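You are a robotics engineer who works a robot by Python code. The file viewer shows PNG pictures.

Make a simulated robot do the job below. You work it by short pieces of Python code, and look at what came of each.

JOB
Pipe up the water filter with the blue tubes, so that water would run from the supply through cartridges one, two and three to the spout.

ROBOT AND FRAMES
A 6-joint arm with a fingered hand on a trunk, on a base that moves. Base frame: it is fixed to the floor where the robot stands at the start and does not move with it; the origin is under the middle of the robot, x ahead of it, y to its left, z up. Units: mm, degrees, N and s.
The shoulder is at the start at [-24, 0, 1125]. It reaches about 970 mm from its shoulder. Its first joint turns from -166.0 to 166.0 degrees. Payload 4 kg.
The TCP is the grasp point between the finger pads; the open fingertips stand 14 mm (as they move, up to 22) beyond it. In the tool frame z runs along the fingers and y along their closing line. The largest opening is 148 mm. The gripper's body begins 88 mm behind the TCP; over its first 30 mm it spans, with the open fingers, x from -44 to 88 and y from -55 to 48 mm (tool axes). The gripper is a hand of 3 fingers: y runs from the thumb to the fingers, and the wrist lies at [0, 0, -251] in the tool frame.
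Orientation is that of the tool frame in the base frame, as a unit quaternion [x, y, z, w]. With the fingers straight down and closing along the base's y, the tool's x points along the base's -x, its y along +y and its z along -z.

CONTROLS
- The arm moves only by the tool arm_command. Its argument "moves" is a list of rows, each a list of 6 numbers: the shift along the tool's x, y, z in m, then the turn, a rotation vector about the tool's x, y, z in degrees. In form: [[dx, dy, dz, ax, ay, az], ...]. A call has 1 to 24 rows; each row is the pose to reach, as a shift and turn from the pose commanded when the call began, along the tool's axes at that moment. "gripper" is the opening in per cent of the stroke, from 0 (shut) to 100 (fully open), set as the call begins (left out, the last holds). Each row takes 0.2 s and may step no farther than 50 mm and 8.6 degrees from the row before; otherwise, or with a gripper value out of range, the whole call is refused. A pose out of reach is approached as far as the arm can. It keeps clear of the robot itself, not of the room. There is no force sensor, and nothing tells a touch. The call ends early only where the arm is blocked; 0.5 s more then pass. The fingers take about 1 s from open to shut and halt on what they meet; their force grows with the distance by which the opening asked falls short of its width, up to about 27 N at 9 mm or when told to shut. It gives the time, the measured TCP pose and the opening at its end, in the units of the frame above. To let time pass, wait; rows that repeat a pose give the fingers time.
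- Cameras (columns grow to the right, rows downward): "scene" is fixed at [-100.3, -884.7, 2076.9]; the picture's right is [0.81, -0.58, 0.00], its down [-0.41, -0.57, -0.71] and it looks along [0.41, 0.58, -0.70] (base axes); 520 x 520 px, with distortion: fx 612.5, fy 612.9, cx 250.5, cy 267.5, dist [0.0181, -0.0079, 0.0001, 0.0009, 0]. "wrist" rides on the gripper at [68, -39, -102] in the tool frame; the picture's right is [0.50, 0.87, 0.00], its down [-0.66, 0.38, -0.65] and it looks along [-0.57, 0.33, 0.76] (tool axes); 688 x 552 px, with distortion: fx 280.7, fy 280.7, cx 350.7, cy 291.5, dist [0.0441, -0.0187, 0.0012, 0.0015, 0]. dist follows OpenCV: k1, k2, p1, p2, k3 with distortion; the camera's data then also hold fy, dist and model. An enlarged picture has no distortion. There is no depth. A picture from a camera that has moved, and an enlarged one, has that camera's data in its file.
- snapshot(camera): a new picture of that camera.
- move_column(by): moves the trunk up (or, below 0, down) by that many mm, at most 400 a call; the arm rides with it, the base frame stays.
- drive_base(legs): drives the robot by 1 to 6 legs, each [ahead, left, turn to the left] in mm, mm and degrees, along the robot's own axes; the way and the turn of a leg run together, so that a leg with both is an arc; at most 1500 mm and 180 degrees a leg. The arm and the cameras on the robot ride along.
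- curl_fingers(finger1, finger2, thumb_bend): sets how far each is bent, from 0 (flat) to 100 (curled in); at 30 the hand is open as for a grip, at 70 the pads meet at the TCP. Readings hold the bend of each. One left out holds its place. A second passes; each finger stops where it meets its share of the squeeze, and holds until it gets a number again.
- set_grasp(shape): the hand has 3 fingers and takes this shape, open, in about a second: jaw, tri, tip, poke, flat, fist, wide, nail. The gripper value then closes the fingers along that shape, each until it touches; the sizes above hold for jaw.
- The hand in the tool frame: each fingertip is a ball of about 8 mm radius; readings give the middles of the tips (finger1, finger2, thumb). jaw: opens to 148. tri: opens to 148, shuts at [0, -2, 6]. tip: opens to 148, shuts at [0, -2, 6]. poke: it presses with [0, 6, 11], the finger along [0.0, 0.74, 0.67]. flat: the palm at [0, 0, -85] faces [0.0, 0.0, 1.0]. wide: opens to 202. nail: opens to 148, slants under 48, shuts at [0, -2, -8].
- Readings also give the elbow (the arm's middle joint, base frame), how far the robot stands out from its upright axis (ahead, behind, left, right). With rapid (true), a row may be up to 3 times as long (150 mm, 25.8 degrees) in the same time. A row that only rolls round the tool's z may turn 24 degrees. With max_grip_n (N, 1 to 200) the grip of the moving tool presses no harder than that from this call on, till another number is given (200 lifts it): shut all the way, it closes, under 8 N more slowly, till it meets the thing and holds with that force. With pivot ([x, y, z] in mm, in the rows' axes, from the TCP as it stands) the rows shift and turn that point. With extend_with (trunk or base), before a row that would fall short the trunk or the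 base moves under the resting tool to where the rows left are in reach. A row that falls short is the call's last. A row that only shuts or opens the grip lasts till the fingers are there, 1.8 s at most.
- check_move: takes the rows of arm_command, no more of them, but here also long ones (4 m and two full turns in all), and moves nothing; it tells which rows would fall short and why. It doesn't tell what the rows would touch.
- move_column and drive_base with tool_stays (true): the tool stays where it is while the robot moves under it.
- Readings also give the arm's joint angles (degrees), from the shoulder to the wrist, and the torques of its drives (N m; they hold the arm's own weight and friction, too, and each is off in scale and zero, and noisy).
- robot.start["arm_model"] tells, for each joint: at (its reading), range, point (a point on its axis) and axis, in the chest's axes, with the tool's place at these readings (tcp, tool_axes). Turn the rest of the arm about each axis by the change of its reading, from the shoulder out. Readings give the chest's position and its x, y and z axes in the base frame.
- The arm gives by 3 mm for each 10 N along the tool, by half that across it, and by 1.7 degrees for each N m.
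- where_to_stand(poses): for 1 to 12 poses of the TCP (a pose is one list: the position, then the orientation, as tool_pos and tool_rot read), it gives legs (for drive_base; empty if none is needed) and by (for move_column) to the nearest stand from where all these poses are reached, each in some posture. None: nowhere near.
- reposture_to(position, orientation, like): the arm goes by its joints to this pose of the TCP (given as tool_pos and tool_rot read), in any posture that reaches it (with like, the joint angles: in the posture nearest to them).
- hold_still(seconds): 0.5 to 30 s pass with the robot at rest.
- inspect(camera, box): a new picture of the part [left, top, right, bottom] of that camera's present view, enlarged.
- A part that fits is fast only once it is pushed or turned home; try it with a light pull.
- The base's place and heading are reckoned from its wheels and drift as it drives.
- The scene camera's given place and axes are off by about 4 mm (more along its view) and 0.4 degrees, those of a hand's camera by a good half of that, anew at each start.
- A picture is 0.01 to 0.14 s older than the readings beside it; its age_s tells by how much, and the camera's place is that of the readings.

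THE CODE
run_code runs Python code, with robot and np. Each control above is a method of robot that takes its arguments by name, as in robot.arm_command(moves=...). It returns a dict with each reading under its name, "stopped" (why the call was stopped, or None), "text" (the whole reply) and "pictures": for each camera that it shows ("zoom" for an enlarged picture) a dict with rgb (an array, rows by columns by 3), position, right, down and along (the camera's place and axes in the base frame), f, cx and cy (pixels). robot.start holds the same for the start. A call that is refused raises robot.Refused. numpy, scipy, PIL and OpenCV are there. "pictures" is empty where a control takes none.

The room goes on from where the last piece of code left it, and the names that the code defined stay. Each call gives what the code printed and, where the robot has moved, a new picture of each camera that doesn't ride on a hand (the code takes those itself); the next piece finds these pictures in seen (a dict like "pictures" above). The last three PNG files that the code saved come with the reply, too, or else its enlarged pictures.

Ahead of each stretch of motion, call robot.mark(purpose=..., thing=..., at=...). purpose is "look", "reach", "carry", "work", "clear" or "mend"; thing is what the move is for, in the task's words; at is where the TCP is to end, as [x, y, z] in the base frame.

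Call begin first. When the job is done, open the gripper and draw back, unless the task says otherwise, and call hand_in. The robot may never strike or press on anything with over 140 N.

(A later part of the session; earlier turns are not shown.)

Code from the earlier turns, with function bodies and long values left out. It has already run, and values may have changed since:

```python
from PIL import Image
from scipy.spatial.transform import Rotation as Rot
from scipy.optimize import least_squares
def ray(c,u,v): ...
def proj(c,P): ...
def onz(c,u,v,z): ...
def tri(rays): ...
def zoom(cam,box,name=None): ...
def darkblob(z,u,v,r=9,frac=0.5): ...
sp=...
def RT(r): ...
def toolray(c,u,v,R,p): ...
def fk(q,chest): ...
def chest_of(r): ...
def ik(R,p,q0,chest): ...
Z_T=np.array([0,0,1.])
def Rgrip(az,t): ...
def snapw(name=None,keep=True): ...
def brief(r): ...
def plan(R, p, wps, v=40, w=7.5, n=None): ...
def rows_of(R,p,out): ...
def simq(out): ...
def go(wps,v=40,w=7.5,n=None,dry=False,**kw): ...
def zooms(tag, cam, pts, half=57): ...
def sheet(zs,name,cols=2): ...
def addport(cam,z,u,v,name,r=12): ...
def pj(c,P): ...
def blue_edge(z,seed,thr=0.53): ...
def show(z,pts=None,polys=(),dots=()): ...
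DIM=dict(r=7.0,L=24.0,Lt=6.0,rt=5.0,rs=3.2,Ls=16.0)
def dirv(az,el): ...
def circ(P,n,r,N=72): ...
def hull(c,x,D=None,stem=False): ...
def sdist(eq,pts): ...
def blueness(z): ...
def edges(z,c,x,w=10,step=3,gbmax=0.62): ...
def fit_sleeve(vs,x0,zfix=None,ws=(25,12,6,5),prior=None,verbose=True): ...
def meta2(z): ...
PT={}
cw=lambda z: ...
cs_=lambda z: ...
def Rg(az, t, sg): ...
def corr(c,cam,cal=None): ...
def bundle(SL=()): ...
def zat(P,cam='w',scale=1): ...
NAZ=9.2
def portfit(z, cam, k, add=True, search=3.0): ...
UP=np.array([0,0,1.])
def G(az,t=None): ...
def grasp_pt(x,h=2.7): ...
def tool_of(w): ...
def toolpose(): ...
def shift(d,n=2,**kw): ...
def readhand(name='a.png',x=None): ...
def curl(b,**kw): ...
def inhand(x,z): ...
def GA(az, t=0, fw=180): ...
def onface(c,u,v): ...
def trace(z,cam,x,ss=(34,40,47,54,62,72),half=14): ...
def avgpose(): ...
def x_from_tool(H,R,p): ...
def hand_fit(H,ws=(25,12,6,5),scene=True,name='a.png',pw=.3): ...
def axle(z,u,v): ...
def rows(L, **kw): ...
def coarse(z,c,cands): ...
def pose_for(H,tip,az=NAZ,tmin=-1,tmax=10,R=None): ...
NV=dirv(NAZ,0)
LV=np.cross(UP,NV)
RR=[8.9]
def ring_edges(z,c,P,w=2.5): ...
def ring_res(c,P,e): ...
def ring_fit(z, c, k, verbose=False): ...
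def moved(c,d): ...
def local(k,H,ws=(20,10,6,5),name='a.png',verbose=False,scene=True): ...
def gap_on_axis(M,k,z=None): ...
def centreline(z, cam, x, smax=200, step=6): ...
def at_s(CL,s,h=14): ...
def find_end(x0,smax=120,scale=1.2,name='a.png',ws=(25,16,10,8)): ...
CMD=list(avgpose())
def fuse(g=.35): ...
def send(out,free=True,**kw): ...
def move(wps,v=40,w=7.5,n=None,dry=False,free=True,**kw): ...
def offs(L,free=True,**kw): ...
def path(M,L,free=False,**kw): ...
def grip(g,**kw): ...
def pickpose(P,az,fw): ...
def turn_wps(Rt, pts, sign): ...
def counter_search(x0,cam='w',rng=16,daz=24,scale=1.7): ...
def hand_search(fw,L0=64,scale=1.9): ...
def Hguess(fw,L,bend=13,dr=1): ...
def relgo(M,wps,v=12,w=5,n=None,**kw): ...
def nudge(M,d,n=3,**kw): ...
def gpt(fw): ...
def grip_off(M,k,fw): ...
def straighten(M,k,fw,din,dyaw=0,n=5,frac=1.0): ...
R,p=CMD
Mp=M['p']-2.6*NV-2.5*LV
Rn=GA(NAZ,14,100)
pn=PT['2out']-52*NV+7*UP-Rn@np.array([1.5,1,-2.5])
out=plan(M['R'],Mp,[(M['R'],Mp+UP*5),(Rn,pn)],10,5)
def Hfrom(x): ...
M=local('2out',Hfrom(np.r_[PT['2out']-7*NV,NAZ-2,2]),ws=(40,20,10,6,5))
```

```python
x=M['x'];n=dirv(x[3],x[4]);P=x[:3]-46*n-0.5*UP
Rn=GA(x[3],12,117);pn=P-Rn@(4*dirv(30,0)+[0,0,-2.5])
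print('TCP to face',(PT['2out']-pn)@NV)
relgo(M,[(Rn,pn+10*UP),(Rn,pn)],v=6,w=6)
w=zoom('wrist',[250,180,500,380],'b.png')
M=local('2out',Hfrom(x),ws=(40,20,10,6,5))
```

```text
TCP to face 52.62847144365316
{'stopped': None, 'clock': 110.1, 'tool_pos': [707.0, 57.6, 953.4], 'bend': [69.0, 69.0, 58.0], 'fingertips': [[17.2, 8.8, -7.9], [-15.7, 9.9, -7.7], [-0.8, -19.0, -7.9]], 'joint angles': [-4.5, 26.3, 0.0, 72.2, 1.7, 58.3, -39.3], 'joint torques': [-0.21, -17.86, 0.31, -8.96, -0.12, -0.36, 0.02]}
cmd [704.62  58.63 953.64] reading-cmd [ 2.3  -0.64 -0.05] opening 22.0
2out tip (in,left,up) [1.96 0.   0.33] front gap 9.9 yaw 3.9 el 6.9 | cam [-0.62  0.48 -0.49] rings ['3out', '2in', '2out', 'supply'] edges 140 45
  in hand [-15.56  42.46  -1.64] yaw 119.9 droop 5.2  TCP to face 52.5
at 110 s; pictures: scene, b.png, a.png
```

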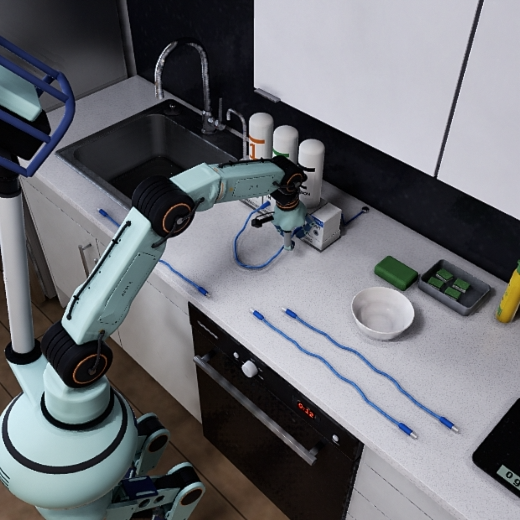

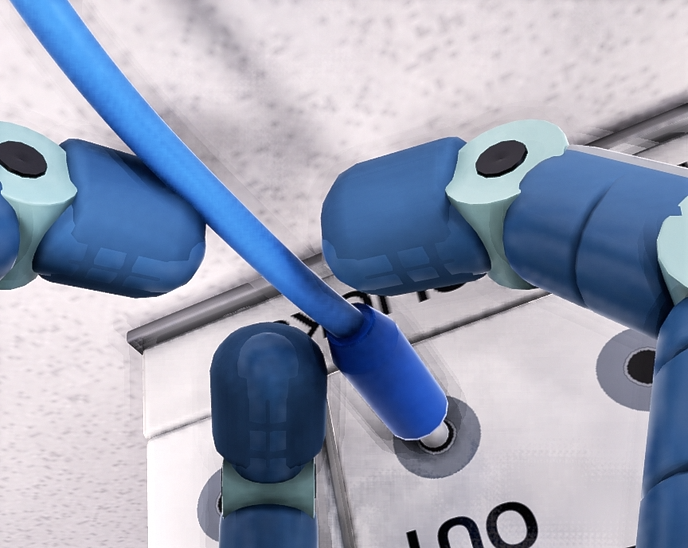

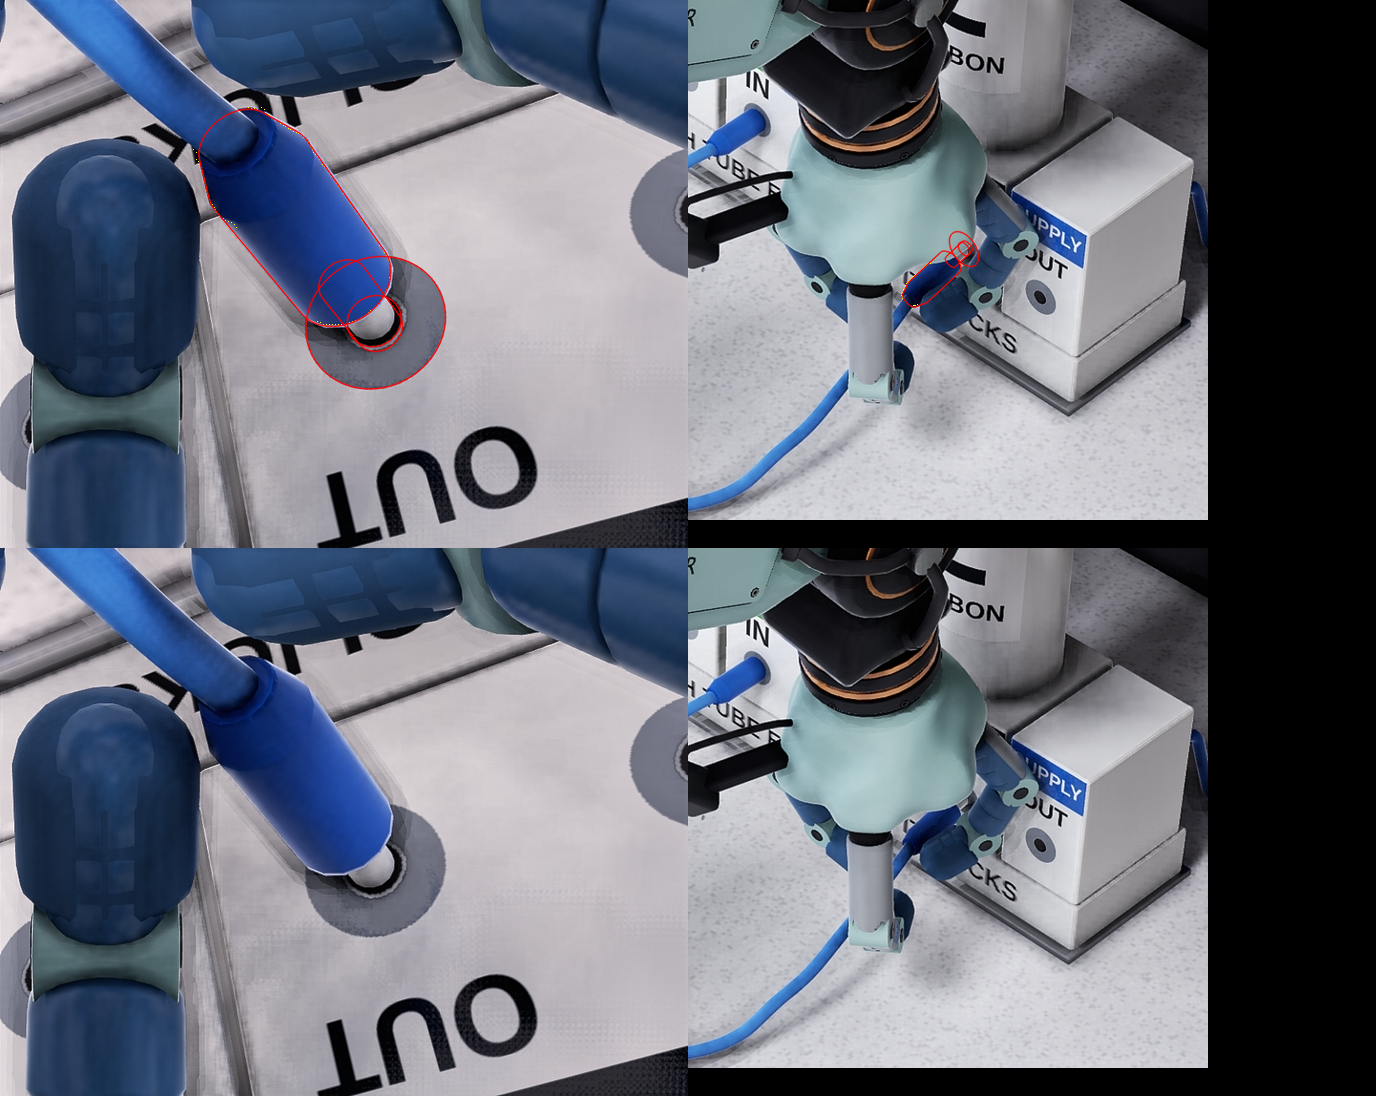

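```python
path(M,[(.3,1.5,1.8),(.6,2.5,3),(.6,2.5,3),(.8,2.5,3),(1,2.5,3)],gripper=0,max_grip_n=10)
w=zoom('wrist',[250,180,500,380],'b.png')
M=local('2out',Hfrom(M['x']),ws=(40,20,10,6,5));print(grip_off(M,'2out',120))
```

```text
{'stopped': None, 'clock': 111.6, 'tool_pos': [704.5, 59.8, 956.1], 'bend': [72.0, 74.0, 63.0], 'fingertips': [[10.6, 4.8, -5.6], [-8.8, 3.7, -6.9], [-0.5, -8.7, -7.5]], 'joint angles': [-4.8, 26.1, 0.0, 72.2, 1.6, 58.5, -38.9], 'joint torques': [-0.18, -17.72, 0.06, -8.72, -0.2, -0.04, -0.02]}
cmd [705.21  61.26 956.64] reading-cmd [-0.22 -0.74 -0.46] opening 1.5
2out tip (in,left,up) [ 6.66 -0.49 -1.5 ] front gap 5.0 yaw 3.8 el 12.3 | cam [ 0.13  0.14 -0.93] rings ['3out', '2in', '2out', 'supply'] edges 131 0
  in hand [-20.43  43.63   4.4 ] yaw 119.9 droop -0.1  TCP to face 52.5
[-53.05  -5.03  -8.46]
at 112 s; pictures: scene, b.png, a.png
```

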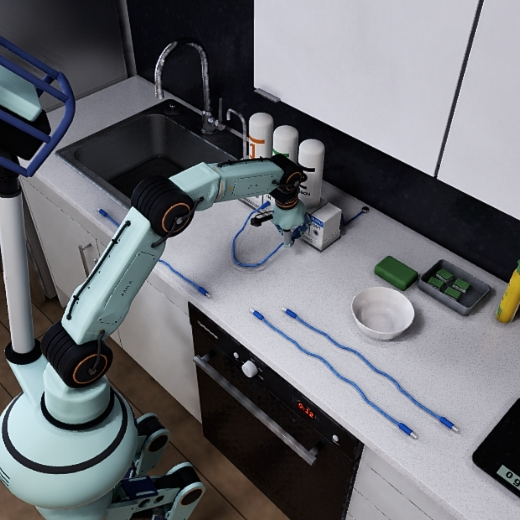

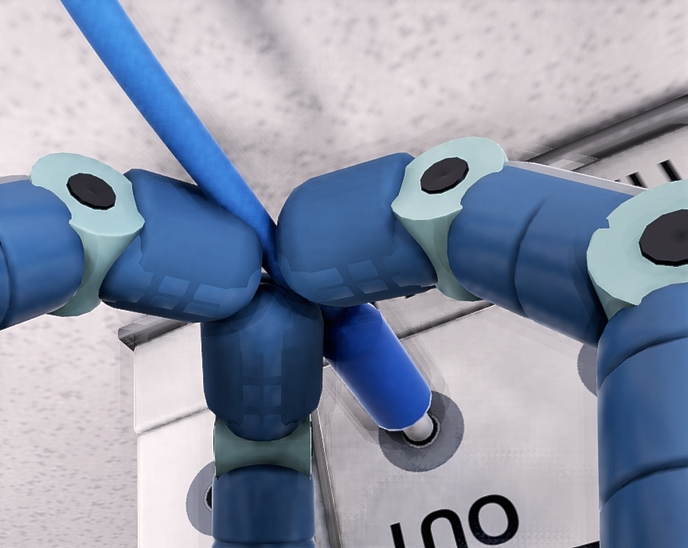

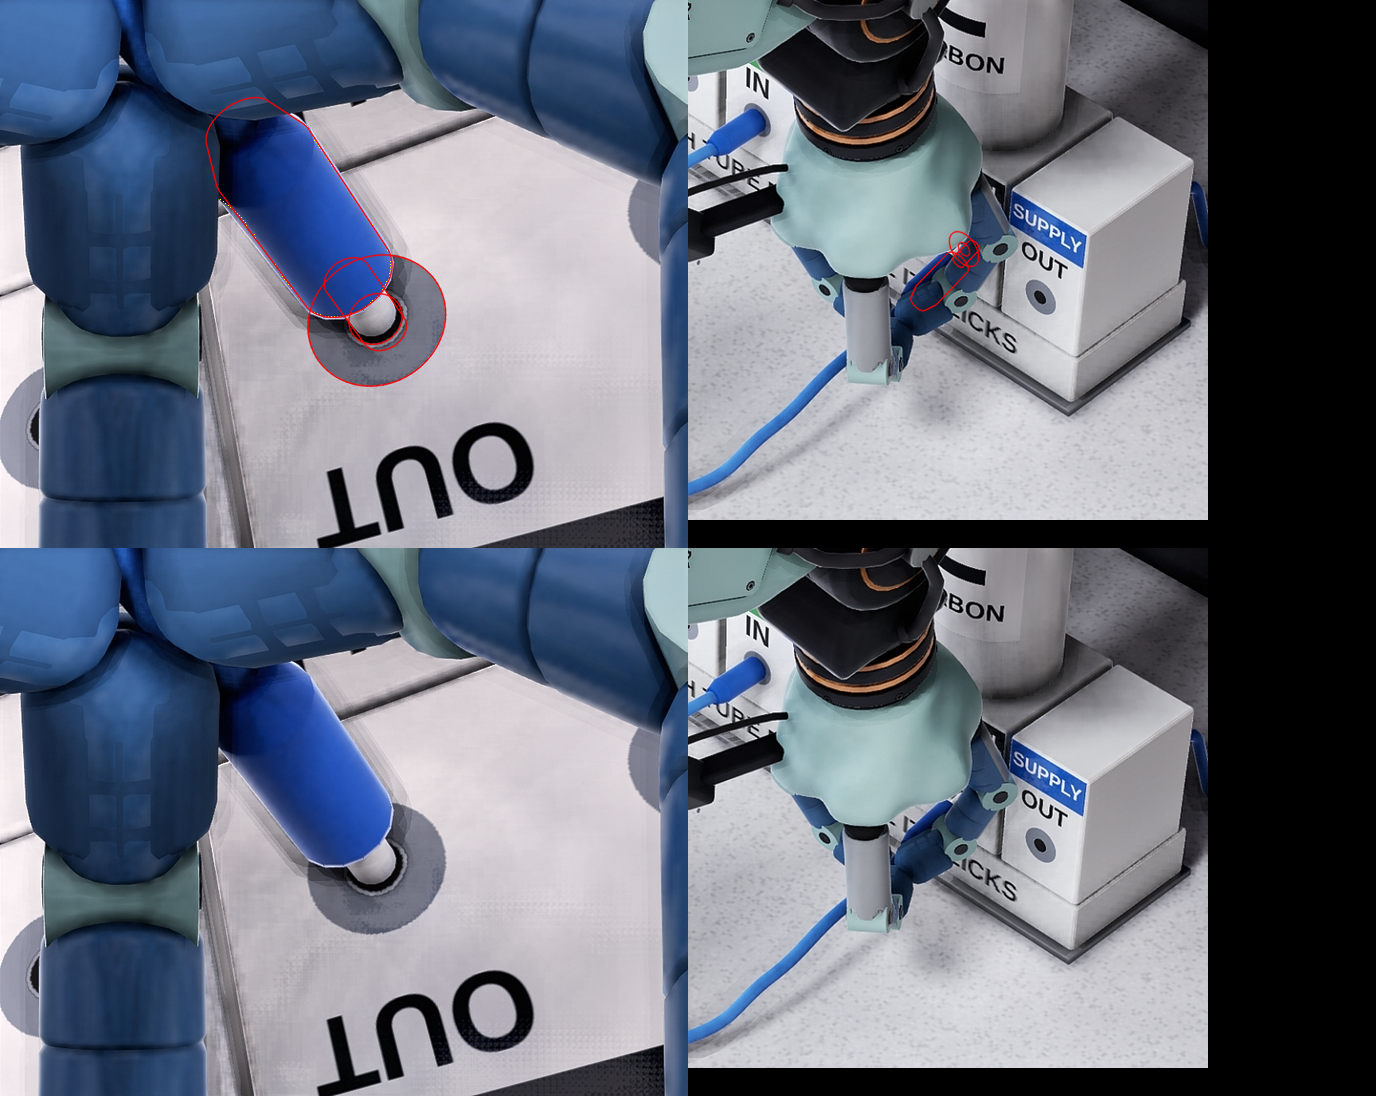

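```python
import inspect as _i
def local(k,H,ws=(20,10,6,5),name='a.png',verbose=False,scene=True,inbore=False):
    R,p=toolpose();x0=x_from_tool(H,R,p);c0=(x0[:3]-10*NV+PT[k])/2
    zw=zat(c0,scale=1.35);zs=zat(c0,'s');cw_,cs=corr(meta2(zw),'w'),corr(meta2(zs),'s')
    full=corr(meta2(robot.snapshot(camera='wrist')['pictures']['wrist']),'w');rings=[]
    for kk in sp:
        u,v=proj(full,PT[kk])[0]
        if (PT[kk]-full['position'])@full['along']<40 or not(20<u<668 and 20<v<470) or np.linalg.norm(PT[kk]-PT[k])>150: continue
        z=zw if kk==k else zat(PT[kk]);c=corr(meta2(z),'w');f=ring_fit(z,c,kk,verbose)
        if f: rings.append((kk,c,f[1]))
    of=[f[0]-PT[kk] for kk in sp if np.linalg.norm(PT[kk]-PT[k])<100 for f in [ring_fit(zs,cs,kk,verbose)] if f]
    if of: cs=moved(cs,-np.median(of,0))
    x,E,_=fit_sleeve([('w',zw)],x0,ws=ws,prior=lambda y:(y-x0)*.1,verbose=False);ew=E[0];d=np.zeros(6);es=np.zeros((0,2))
    for it in range(3):
        def f(y):
            res=[sdist(hull(moved(cw_,y[5:]),y[:5])[1],ew)/max(1,np.sqrt(len(ew)/12))/.7,y[5:]/[1.2,1.2,1.2,.25,.25,.25]]
            res+=[ring_res(moved(c,y[5:]),PT[kk],e)/(.08 if kk==k else .2)/np.sqrt(len(e)/3) for kk,c,e in rings]
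            if len(es)>5: res.append(sdist(hull(cs,y[:5])[1],es)/max(1,np.sqrt(len(es)/6))/.6)
            if inbore:
                n=dirv(y[3],y[4]);q=y[:3]+n*((PT[k]-y[:3])@NV+1)/(n@NV)-PT[k];res.append(np.repeat([q@LV,q[2]],6)/.35)
            return np.concatenate(res)
        y=least_squares(f,np.r_[x,d],loss='soft_l1',f_scale=.5).x;x,d=y[:5],y[5:]
        if scene: es=edges(zs,cs,x,4,1.5,gbmax=.5)
        if len(es): es=es[np.abs(sdist(hull(cs,x)[1],es))<(3 if it==0 else 1.5)]
    cw2=moved(cw_,d);n=dirv(x[3],x[4]);tip=x[:3]+DIM['Ls']*n;e=tip-PT[k];Rd=Rot.from_rotvec(np.radians(d[3:])).as_matrix()
    Rt=Rd@R;pt=cw2['position']+Rd@(p-cw_['position']);H2=(Rt.T@(x[:3]-pt),Rt.T@n)
    print(k,'tip (in,left,up)',np.array([e@NV,e@LV,e[2]]),'front gap %.1f'%((PT[k]-x[:3])@NV),'yaw %.1f el %.1f'%(x[3]-NAZ,x[4]),'| cam',d[:3],'rings',[r[0] for r in rings],'edges',len(ew),len(es))
    fy=np.degrees(np.arctan2(H2[1][1],H2[1][0]))%360
    print('  in hand',H2[0],'yaw %.1f droop %.1f'%(fy,np.degrees(np.arcsin(H2[1][2]))),' TCP to face %.1f'%((PT[k]-pt)@NV),' knuckle to face %.1f'%knuckle_gap(Rt,pt,k))
    ims=[show(z,ee,[hull(c,x)[0],hull(c,x,stem=True)[0],pj(c,circ(PT[k],NV,RR[0]))]) for z,c,ee in((zw,cw2,ew),(zs,cs,es))]
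    sheet([ims[0],zs,zat(PT[k]-4*NV,scale=.5)],name,3);return dict(x=x,H=H2,R=Rt,p=pt,tip=tip,e=np.array([e@NV,e@LV,e[2]]),zw=zw,zs=zs,gap=(PT[k]-x[:3])@NV)
def knuckle_gap(R,p,k):
    g=[]
    for a in (30,150,270):
        rd=dirv(a,0);tg=np.cross(Z_T,rd);nt=R.T@NV
        for r_,z_,rad in ((52.5,-41,9),(31,-13,9),(43,-90,13)):
            g.append((PT[k]-p)@NV-((rd*r_+Z_T*z_)@nt+10*abs(tg@nt)+rad*np.sqrt(1-(tg@nt)**2)))
    return min(g)
M=local('2out',M['H'],inbore=True);print(grip_off(M,'2out',120))
```

```text
2out tip (in,left,up) [4.2  0.36 0.94] front gap 7.2 yaw 5.6 el 16.8 | cam [-0.04  0.16 -0.96] rings ['3out', '2in', '2out', 'supply'] edges 133 6
  in hand [-19.02  42.5    2.55] yaw 118.1 droop -4.5  TCP to face 52.6  knuckle to face 2.8
[-53.16  -5.01  -8.43]
at 112 s; pictures: none, as the robot has not moved
```

```python
x0=np.r_[PT['2out']-10*dirv(NAZ+3,7),NAZ+3,7]
cs=corr(meta2(M['zs']),'s');Image.fromarray(show(M['zs'],None,[hull(cs,x0)[0]])).save('c.png')
J=x0[:3]-30*dirv(x0[3],x0[4]);Jt=M['R'].T@(J-M['p']);print('J in tool',Jt)
Rn=GA(NAZ,14,101);Jn=PT['2out']-37.5*NV;pn=Jn-Rn@Jt
print('knuckle gap there',knuckle_gap(Rn,pn,'2out'),'TCP',(PT['2out']-pn)@NV)
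P_T=Jt.copy();relgo(M,[(Rn,Jn)],v=3,w=5);P_T=np.zeros(3)
w=zoom('wrist',[250,180,500,380],'b.png')
M=local('2out',Hfrom(np.r_[PT['2out']-7.5*NV,NAZ,0]),ws=(40,20,10,6,5),inbore=True)
```

```text
J in tool [-2.23 15.01 -2.05]
knuckle gap there 14.76502966494958 TCP 51.71806047494941
{'stopped': None, 'clock': 113.5, 'tool_pos': [703.3, 70.0, 962.1], 'bend': [72.0, 74.0, 63.0], 'fingertips': [[10.6, 4.8, -5.6], [-6.4, 3.4, -6.6], [-0.5, -8.7, -7.5]], 'joint angles': [-6.4, 24.7, 0.0, 74.1, -0.8, 56.2, -13.6], 'joint torques': [-0.37, -18.05, 0.69, -10.65, -0.19, -1.28, 0.01]}
cmd [704.86  69.1  960.91] reading-cmd [-0.8   0.51  1.49] opening 0.5
2out tip (in,left,up) [4.23 0.09 0.25] front gap 7.7 yaw 1.9 el 6.0 | cam [-0.6   0.42 -1.41] rings ['3out', '2out', 'supply'] edges 137 0
  in hand [-8.66 43.43  7.82] yaw 99.1 droop 7.9  TCP to face 52.6  knuckle to face 15.6
at 113 s; pictures: scene, c.png, b.png
```

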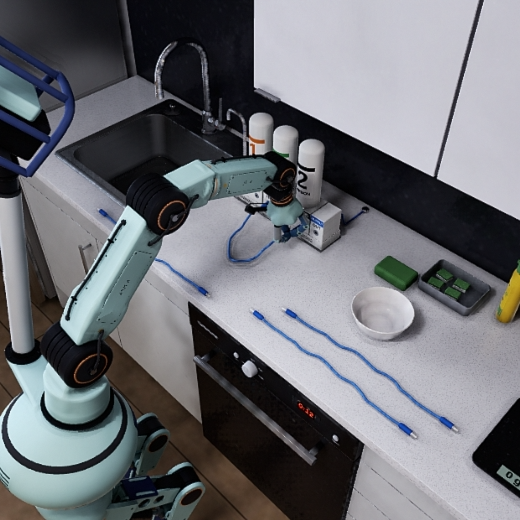

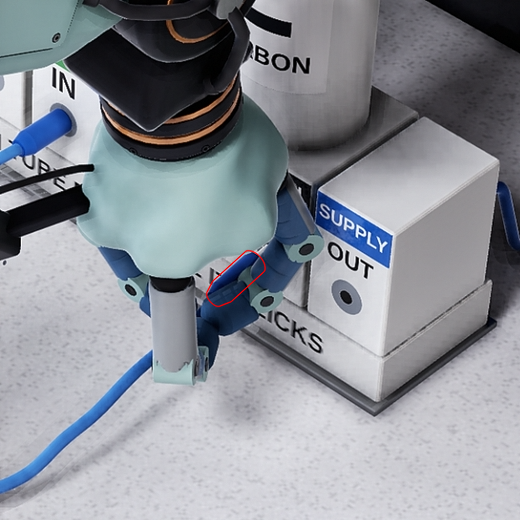

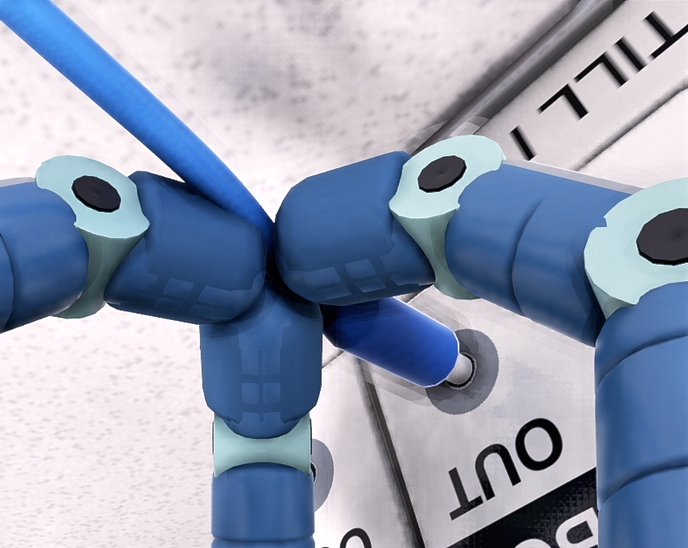

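```python
M=local('2out',M['H'],inbore=True)
print(grip_off(M,'2out',120))
from PIL import Image
Image.fromarray(robot.snapshot(camera='scene')['pictures']['scene']['rgb']).resize((1040,1040)).save('s.png')
```

```text
2out tip (in,left,up) [4.07 0.04 0.19] front gap 7.9 yaw 1.4 el 5.4 | cam [-0.62  0.47 -1.44] rings ['3out', '2out', 'supply'] edges 138 0
  in hand [-8.6  43.3   7.72] yaw 99.5 droop 8.6  TCP to face 52.6  knuckle to face 15.6
[-51.83   3.27  -2.34]
at 113 s; pictures: s.png
```

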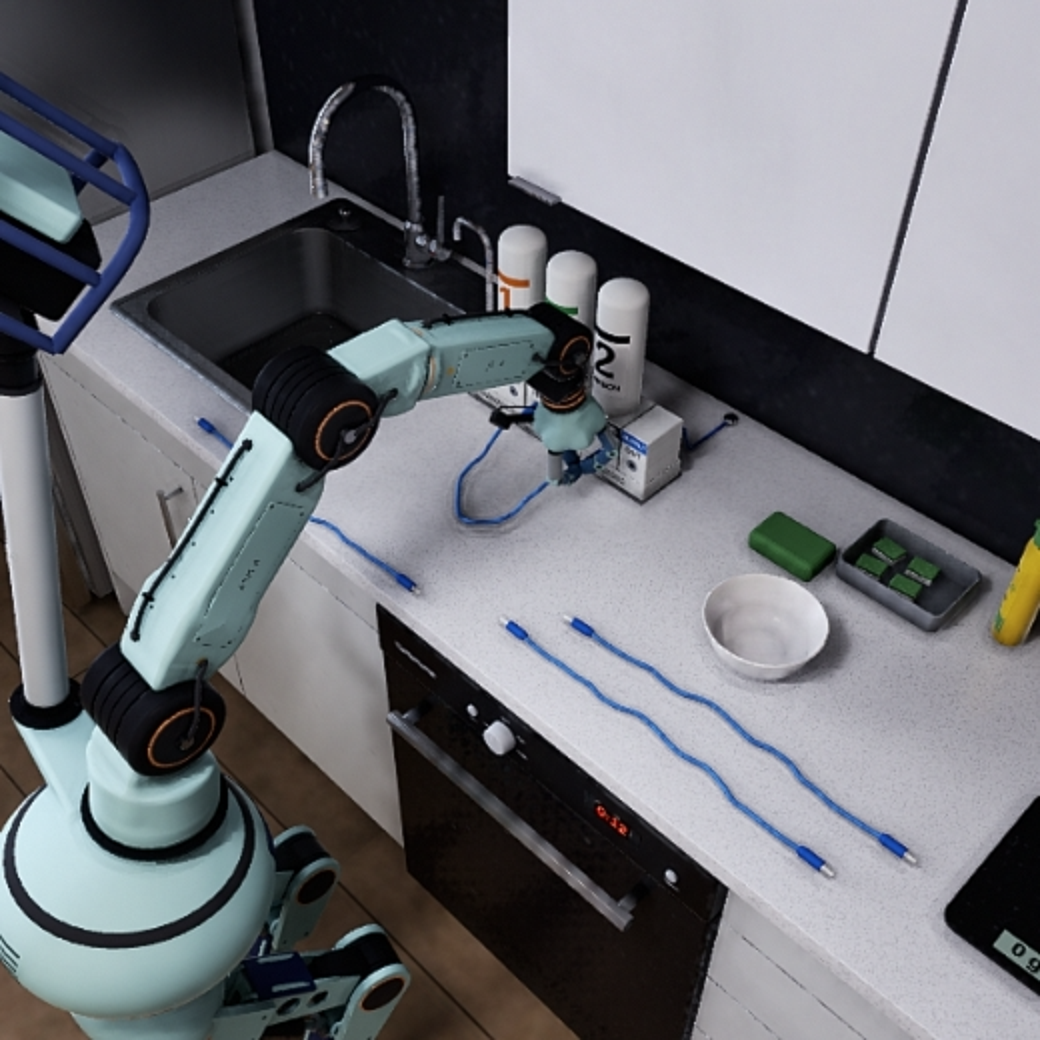

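View a.png

```text
The path a.png is not an absolute path, it should start with `/`. Maybe you meant /a.png?
```

```python
Image.open('a.png').save('b.png')
Image.fromarray(robot.snapshot(camera='wrist')['pictures']['wrist']['rgb']).resize((1376,1104)).save('w.png')
```

```text
at 113 s; pictures: w.png
```

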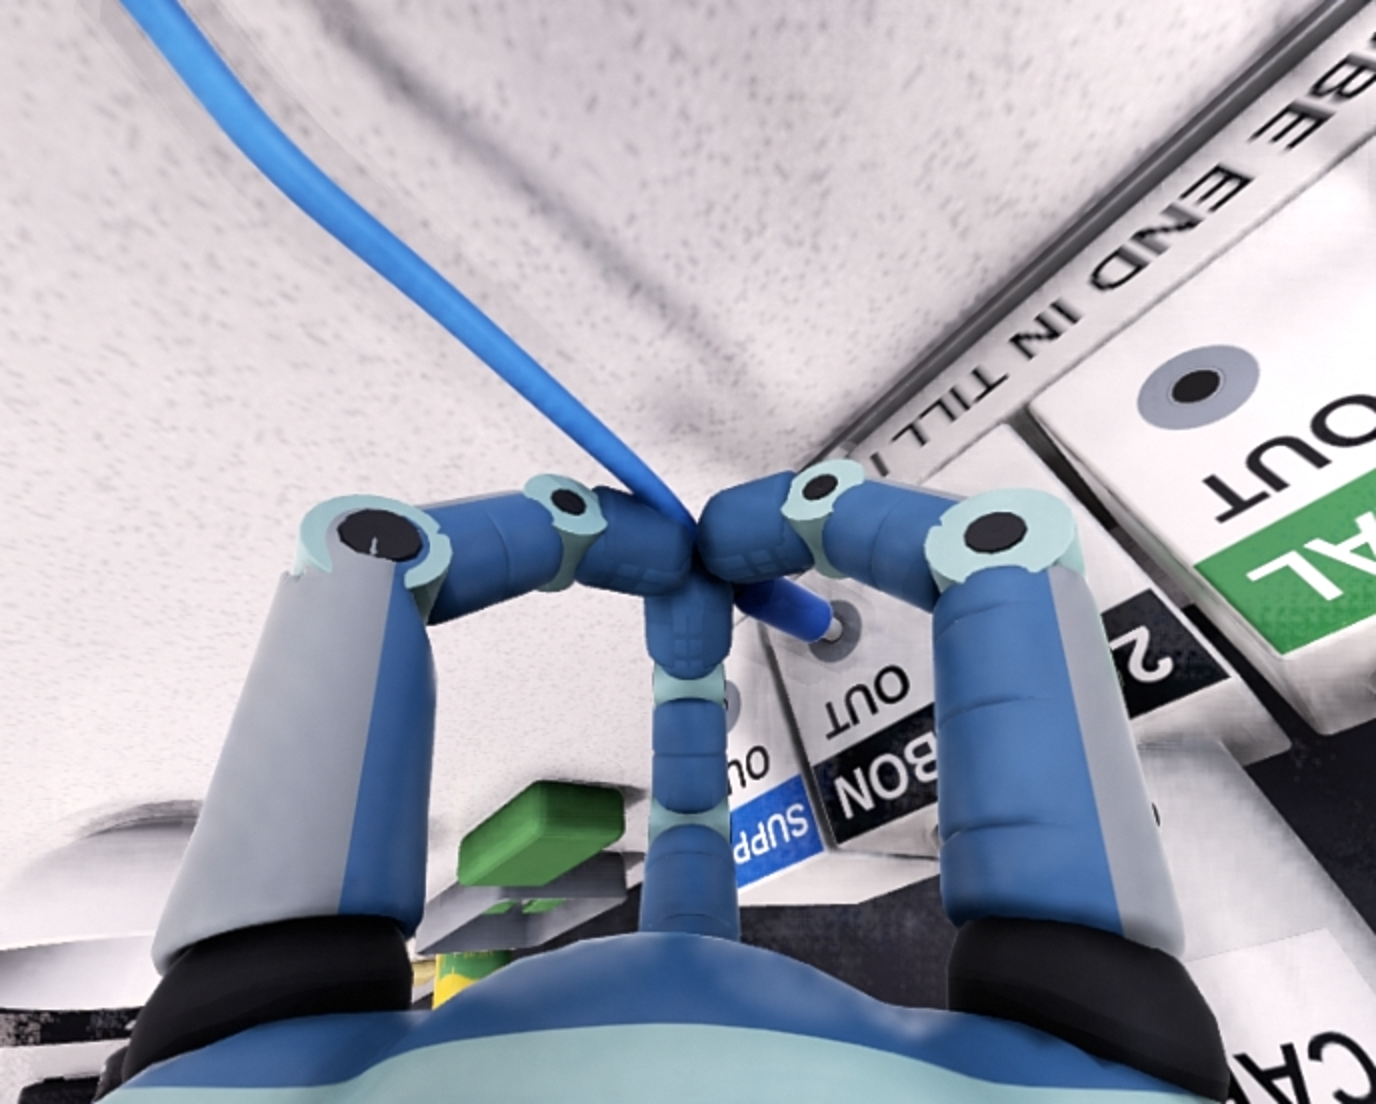

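```python
robot.mark(purpose='work',thing='blue tube',at=[float(v) for v in CMD[1]+12*NV+3.5*UP])
r=path(M,[(0,.4,1.5),(0.5,.8,3.2),(2,.8,3.5),(3.5,.8,3.5),(5,.8,3.5)],gripper=0,max_grip_n=15)
print(r['joint_torques'] if 'joint_torques' in r else r.keys())
M=local('2out',M['H'],inbore=True)
print(grip_off(M,'2out',120))
```

```text
{'stopped': None, 'clock': 114.9, 'tool_pos': [708.7, 70.7, 965.6], 'bend': [73.0, 74.0, 63.0], 'fingertips': [[9.7, 5.2, -6.1], [-6.4, 3.4, -6.6], [-0.5, -8.7, -7.5]], 'joint angles': [-6.4, 25.4, 0.0, 72.3, -0.8, 57.3, -13.7], 'joint torques': [-0.13, -18.4, 0.53, -11.52, -0.1, -2.03, -0.01]}
cmd [709.67  70.69 964.41] reading-cmd [-1.19 -0.53  1.21] opening 0.7
dict_keys(['stopped', 'text', 'clock', 'tool_pos', 'tool_rot', 'opening', 'shape', 'bend', 'fingertips', 'joint angles', 'joint torques', 'elbow', "joints allow a turn about the tool's z of", 'trunk travel left (down, up)', 'robot x, y, heading', 'stands out', 'chest position', 'chest axes', 'pictures'])
2out tip (in,left,up) [7.97 0.55 0.5 ] front gap 3.9 yaw 5.6 el 4.1 | cam [ 0.3   0.64 -1.29] rings ['3out', '2out'] edges 124 0
  in hand [-8.49 42.2  10.18] yaw 95.3 droop 9.8  TCP to face 48.2  knuckle to face 11.2
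[-47.43   2.97   0.86]
at 115 s; pictures: scene
```

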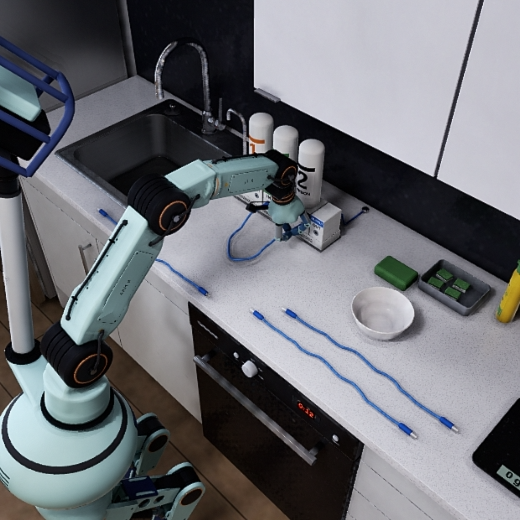

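```python
im=Image.open('a.png');print(im.size);im.save('c.png')
```

```text
(2064, 548)
at 115 s; pictures: none, as the robot has not moved
```

```python
def view(name='a.png',out='v.png'):
    a=np.array(Image.open(name).convert('RGB')).astype(int);a[0,0,0]=np.random.randint(255);a[0,1,0]=np.random.randint(255);Image.fromarray(a.astype(np.uint8)).save(out)
view()
```

```text
at 115 s; pictures: none, as the robot has not moved
```

```python
def view(name='a.png',out='v.png'):
    im=Image.open(name).convert('RGB');k=min(1,1800/im.size[0]);im.resize((int(im.size[0]*k),int(im.size[1]*k))).save(out)
view()
```

```text
at 115 s; pictures: v.png
```

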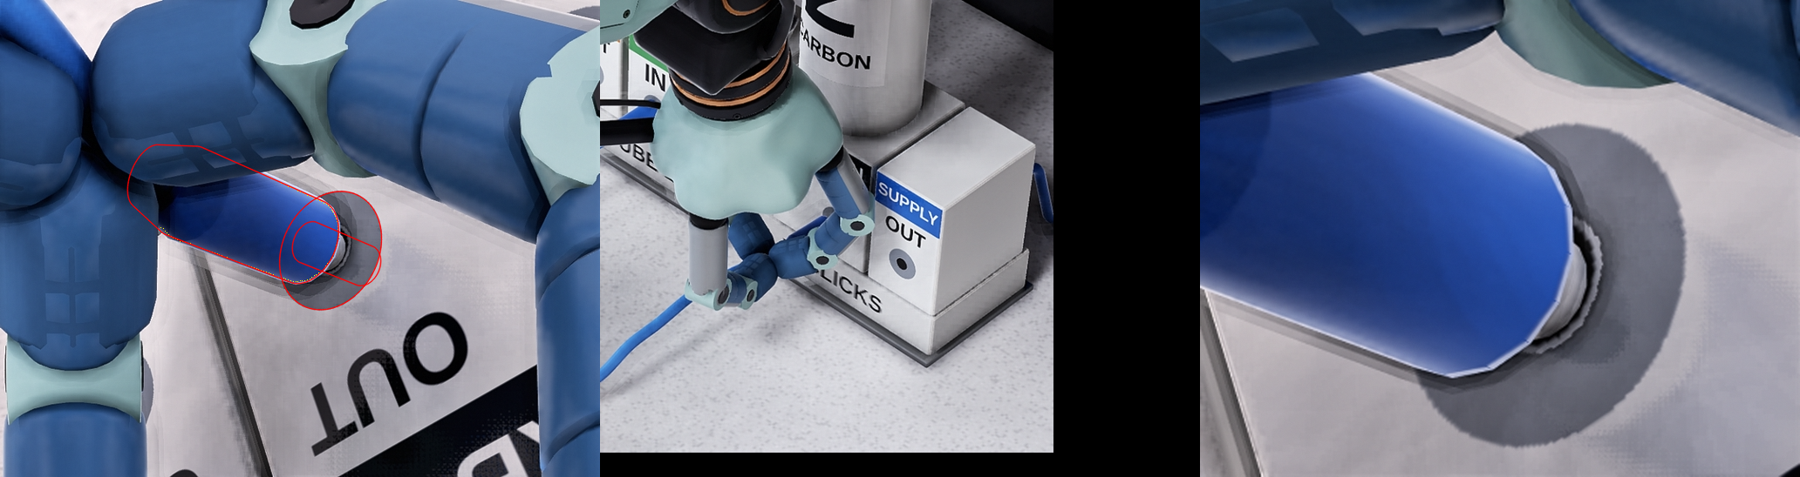

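```python
_sheet=sheet
def sheet(zs,name,cols=2):
    _sheet(zs,name,cols);im=Image.open(name)
    if max(im.size)>1800:
        k=1800/max(im.size);im.resize((int(im.size[0]*k),int(im.size[1]*k))).save(name)
r=path(M,[(.8,1,.8),(2,2,1.5),(3.5,2.2,1.6),(5,2.2,1.6),(6,2.2,1.6)])
M=local('2out',M['H'],inbore=True)
print(grip_off(M,'2out',120))
```

```text
{'stopped': None, 'clock': 116.4, 'tool_pos': [711.7, 74.0, 967.7], 'bend': [73.0, 74.0, 63.0], 'fingertips': [[9.8, 4.8, -6.3], [-7.0, 2.0, -7.0], [0.1, -7.6, -9.3]], 'joint angles': [-6.7, 26.2, 0.0, 70.7, -1.0, 58.2, -13.3], 'joint torques': [-0.32, -18.4, 0.13, -12.71, -0.24, -3.01, -0.01]}
cmd [715.24  73.82 966.01] reading-cmd [-3.68 -0.59  0.76] opening 0.3
2out tip (in,left,up) [8.84 0.53 0.75] front gap 3.1 yaw 5.3 el 5.4 | cam [ 0.84  1.57 -0.15] rings ['3out', '2out'] edges 109 0
  in hand [-10.83  37.98  10.72] yaw 95.7 droop 8.5  TCP to face 43.8  knuckle to face 6.9
[-43.09   6.13   2.24]
at 116 s; pictures: scene, a.png
```

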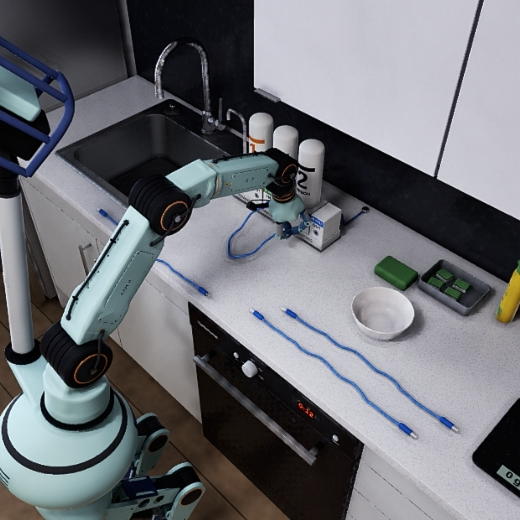

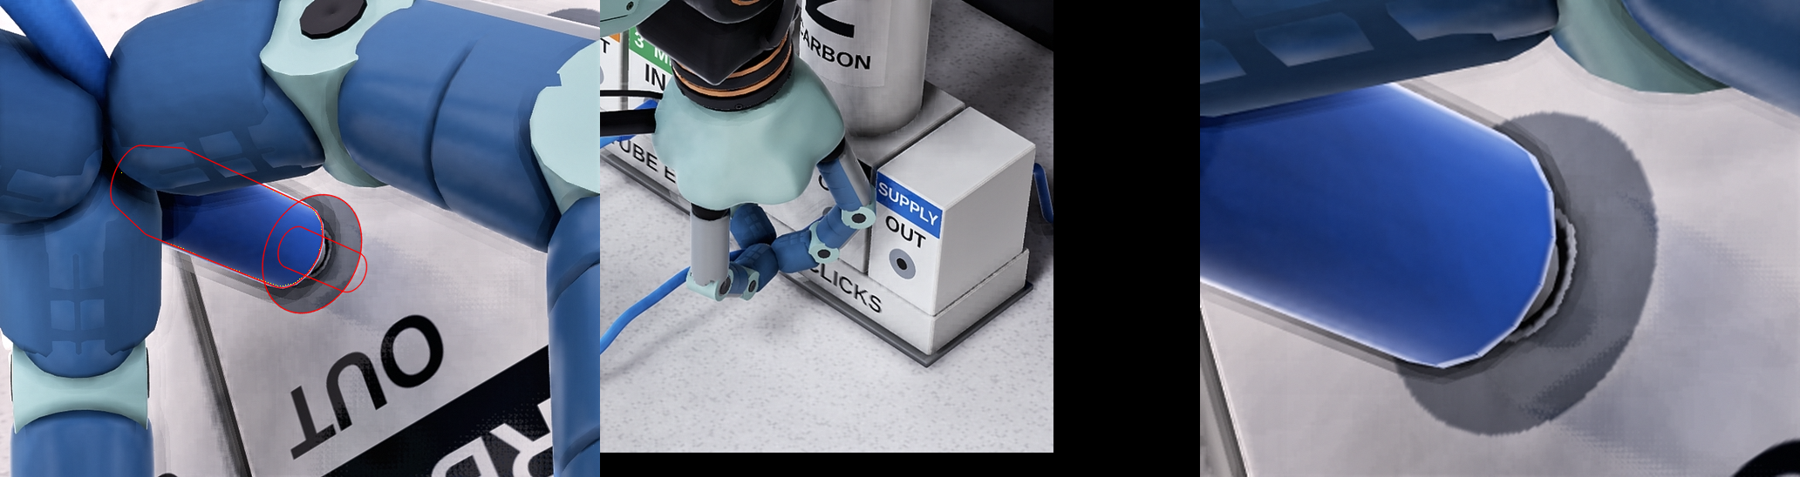

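```python
r=path(M,[(1.2,0,0.1),(2.4,0,.2),(3.5,0,.3)])
M=local('2out',M['H'],inbore=True)
print(grip_off(M,'2out',120))
```

```text
{'stopped': None, 'clock': 117.4, 'tool_pos': [715.6, 73.6, 966.9], 'bend': [73.0, 74.0, 63.0], 'fingertips': [[10.2, 3.1, -6.9], [-7.0, 2.0, -7.0], [0.1, -7.6, -9.3]], 'joint angles': [-6.7, 26.8, 0.0, 69.6, -1.0, 58.8, -13.3], 'joint torques': [0.12, -18.5, 0.36, -14.02, -0.29, -3.95, -0.01]}
cmd [718.7   74.38 966.31] reading-cmd [-3.07 -0.78  0.36] opening 0.3
2out tip (in,left,up) [ 7.38 -0.4  -0.18] front gap 4.6 yaw 0.1 el -1.8 | cam [-0.31  0.41 -0.5 ] rings ['3out', '2in', '2out'] edges 104 0
  in hand [-9.35 33.86  9.19] yaw 100.9 droop 15.6  TCP to face 40.8  knuckle to face 3.7
[-40.07   5.61   2.48]
at 117 s; pictures: scene, a.png
```

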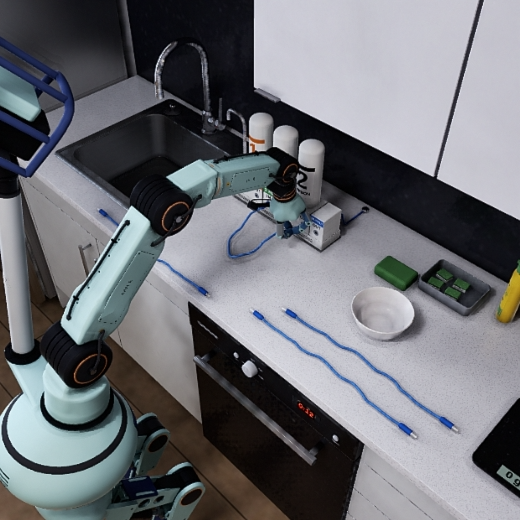

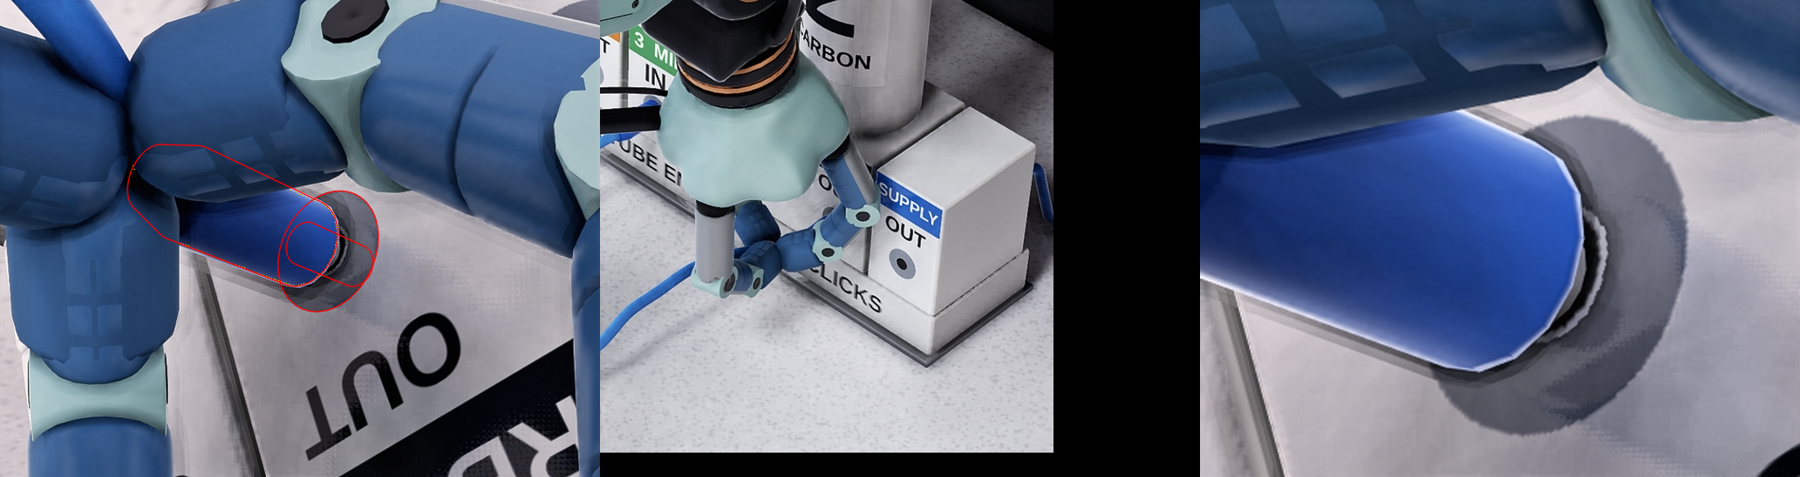

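```python
def about(M,J,rv,d,n=4,**kw):
    # turn the hand about world point J by rotation vector rv (deg, world) while shifting by d (in,left,up)
    R,p=CMD;out=[]
    for i in range(n):
        f=(i+1)/n;Q=Rot.from_rotvec(np.radians(np.array(rv))*f).as_matrix()
        pn=J+Q@(M['p']-J)+f*(d[0]*NV+d[1]*LV+d[2]*UP)
        out.append((Q@R,p+(pn-M['p'])))
    return send(out,False,**kw)
J=PT['2out']-33.5*NV
Q=Rot.from_rotvec(np.radians(-5*LV)).as_matrix()
print('tool z now',M['R'][:,2]@NV,'after',(Q@M['R'])[:,2]@NV, knuckle_gap(Q@M['R'],J+Q@(M['p']-J),'2out'))
robot.mark(purpose='work',thing='blue tube',at=[float(v) for v in CMD[1]+2.5*NV])
r=about(M,J,-5*LV,(2.5,-.5,-.3),n=4,gripper=0,max_grip_n=18)
M=local('2out',M['H'],inbore=True)
print(grip_off(M,'2out',120))
```

```text
tool z now 0.23835076803748412 after 0.32208749234303247 8.015798318697698
{'stopped': None, 'clock': 118.7, 'tool_pos': [717.1, 74.8, 966.5], 'bend': [73.0, 76.0, 63.0], 'fingertips': [[9.3, 3.0, -6.9], [-7.1, -1.7, -7.8], [0.1, -7.6, -9.3]], 'joint angles': [-6.5, 23.6, 0.0, 76.6, -0.6, 49.8, -13.5], 'joint torques': [1.38, -17.88, 0.53, -14.68, -0.49, -3.87, -0.05]}
cmd [721.21  74.28 965.37] reading-cmd [-4.67 -0.67  0.84] opening 0.0
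2out tip (in,left,up) [ 6.11 -0.59 -0.44] front gap 5.8 yaw -2.4 el -5.6 | cam [ 0.42  1.36 -1.06] rings ['3out', '2in', '2out'] edges 89 0
  in hand [-8.3  31.53  9.97] yaw 103.6 droop 24.4  TCP to face 39.8  knuckle to face 7.1
[-39.23   5.42   1.44]
at 120 s; pictures: scene, a.png
```

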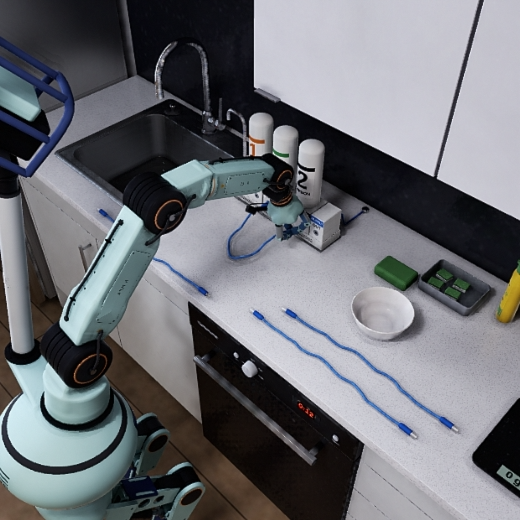

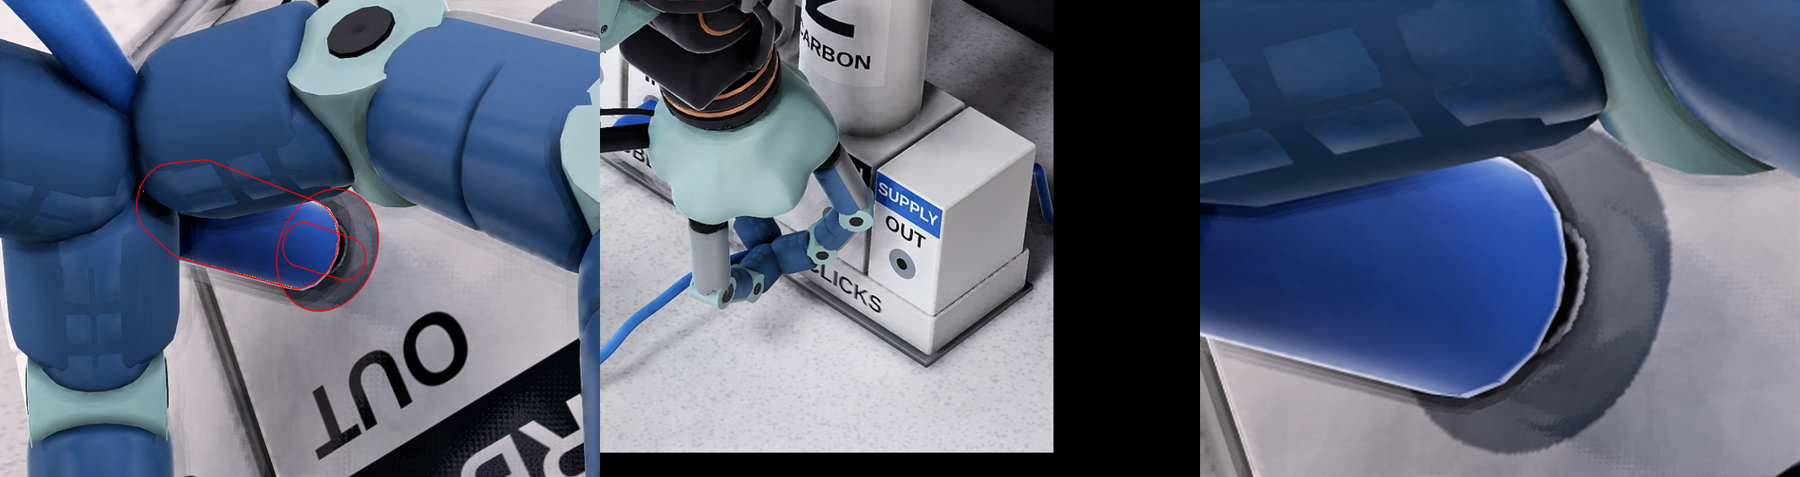

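```python
print(RR,DIM)
z1=zat(PT['2out']-15*NV,'s',.6);z2=zat(PT['3in']-10*NV,'s',.6);z3=zat(PT['2out']-22*NV,'w',1.0)
c=corr(meta2(z1),'s')
xx=np.r_[PT['2out']-3*NV,NAZ,0]
sheet([z1,show(z1,None,[hull(c,xx)[0],pj(c,circ(PT['2out'],NV,RR[0]))]),z2,z3],'a.png',2)
```

```text
[9.05] {'r': 6.33, 'L': 23.75, 'Lt': 5.93, 'rt': 4.4, 'rs': 3.15, 'Ls': 12.0}
at 120 s; pictures: a.png
```

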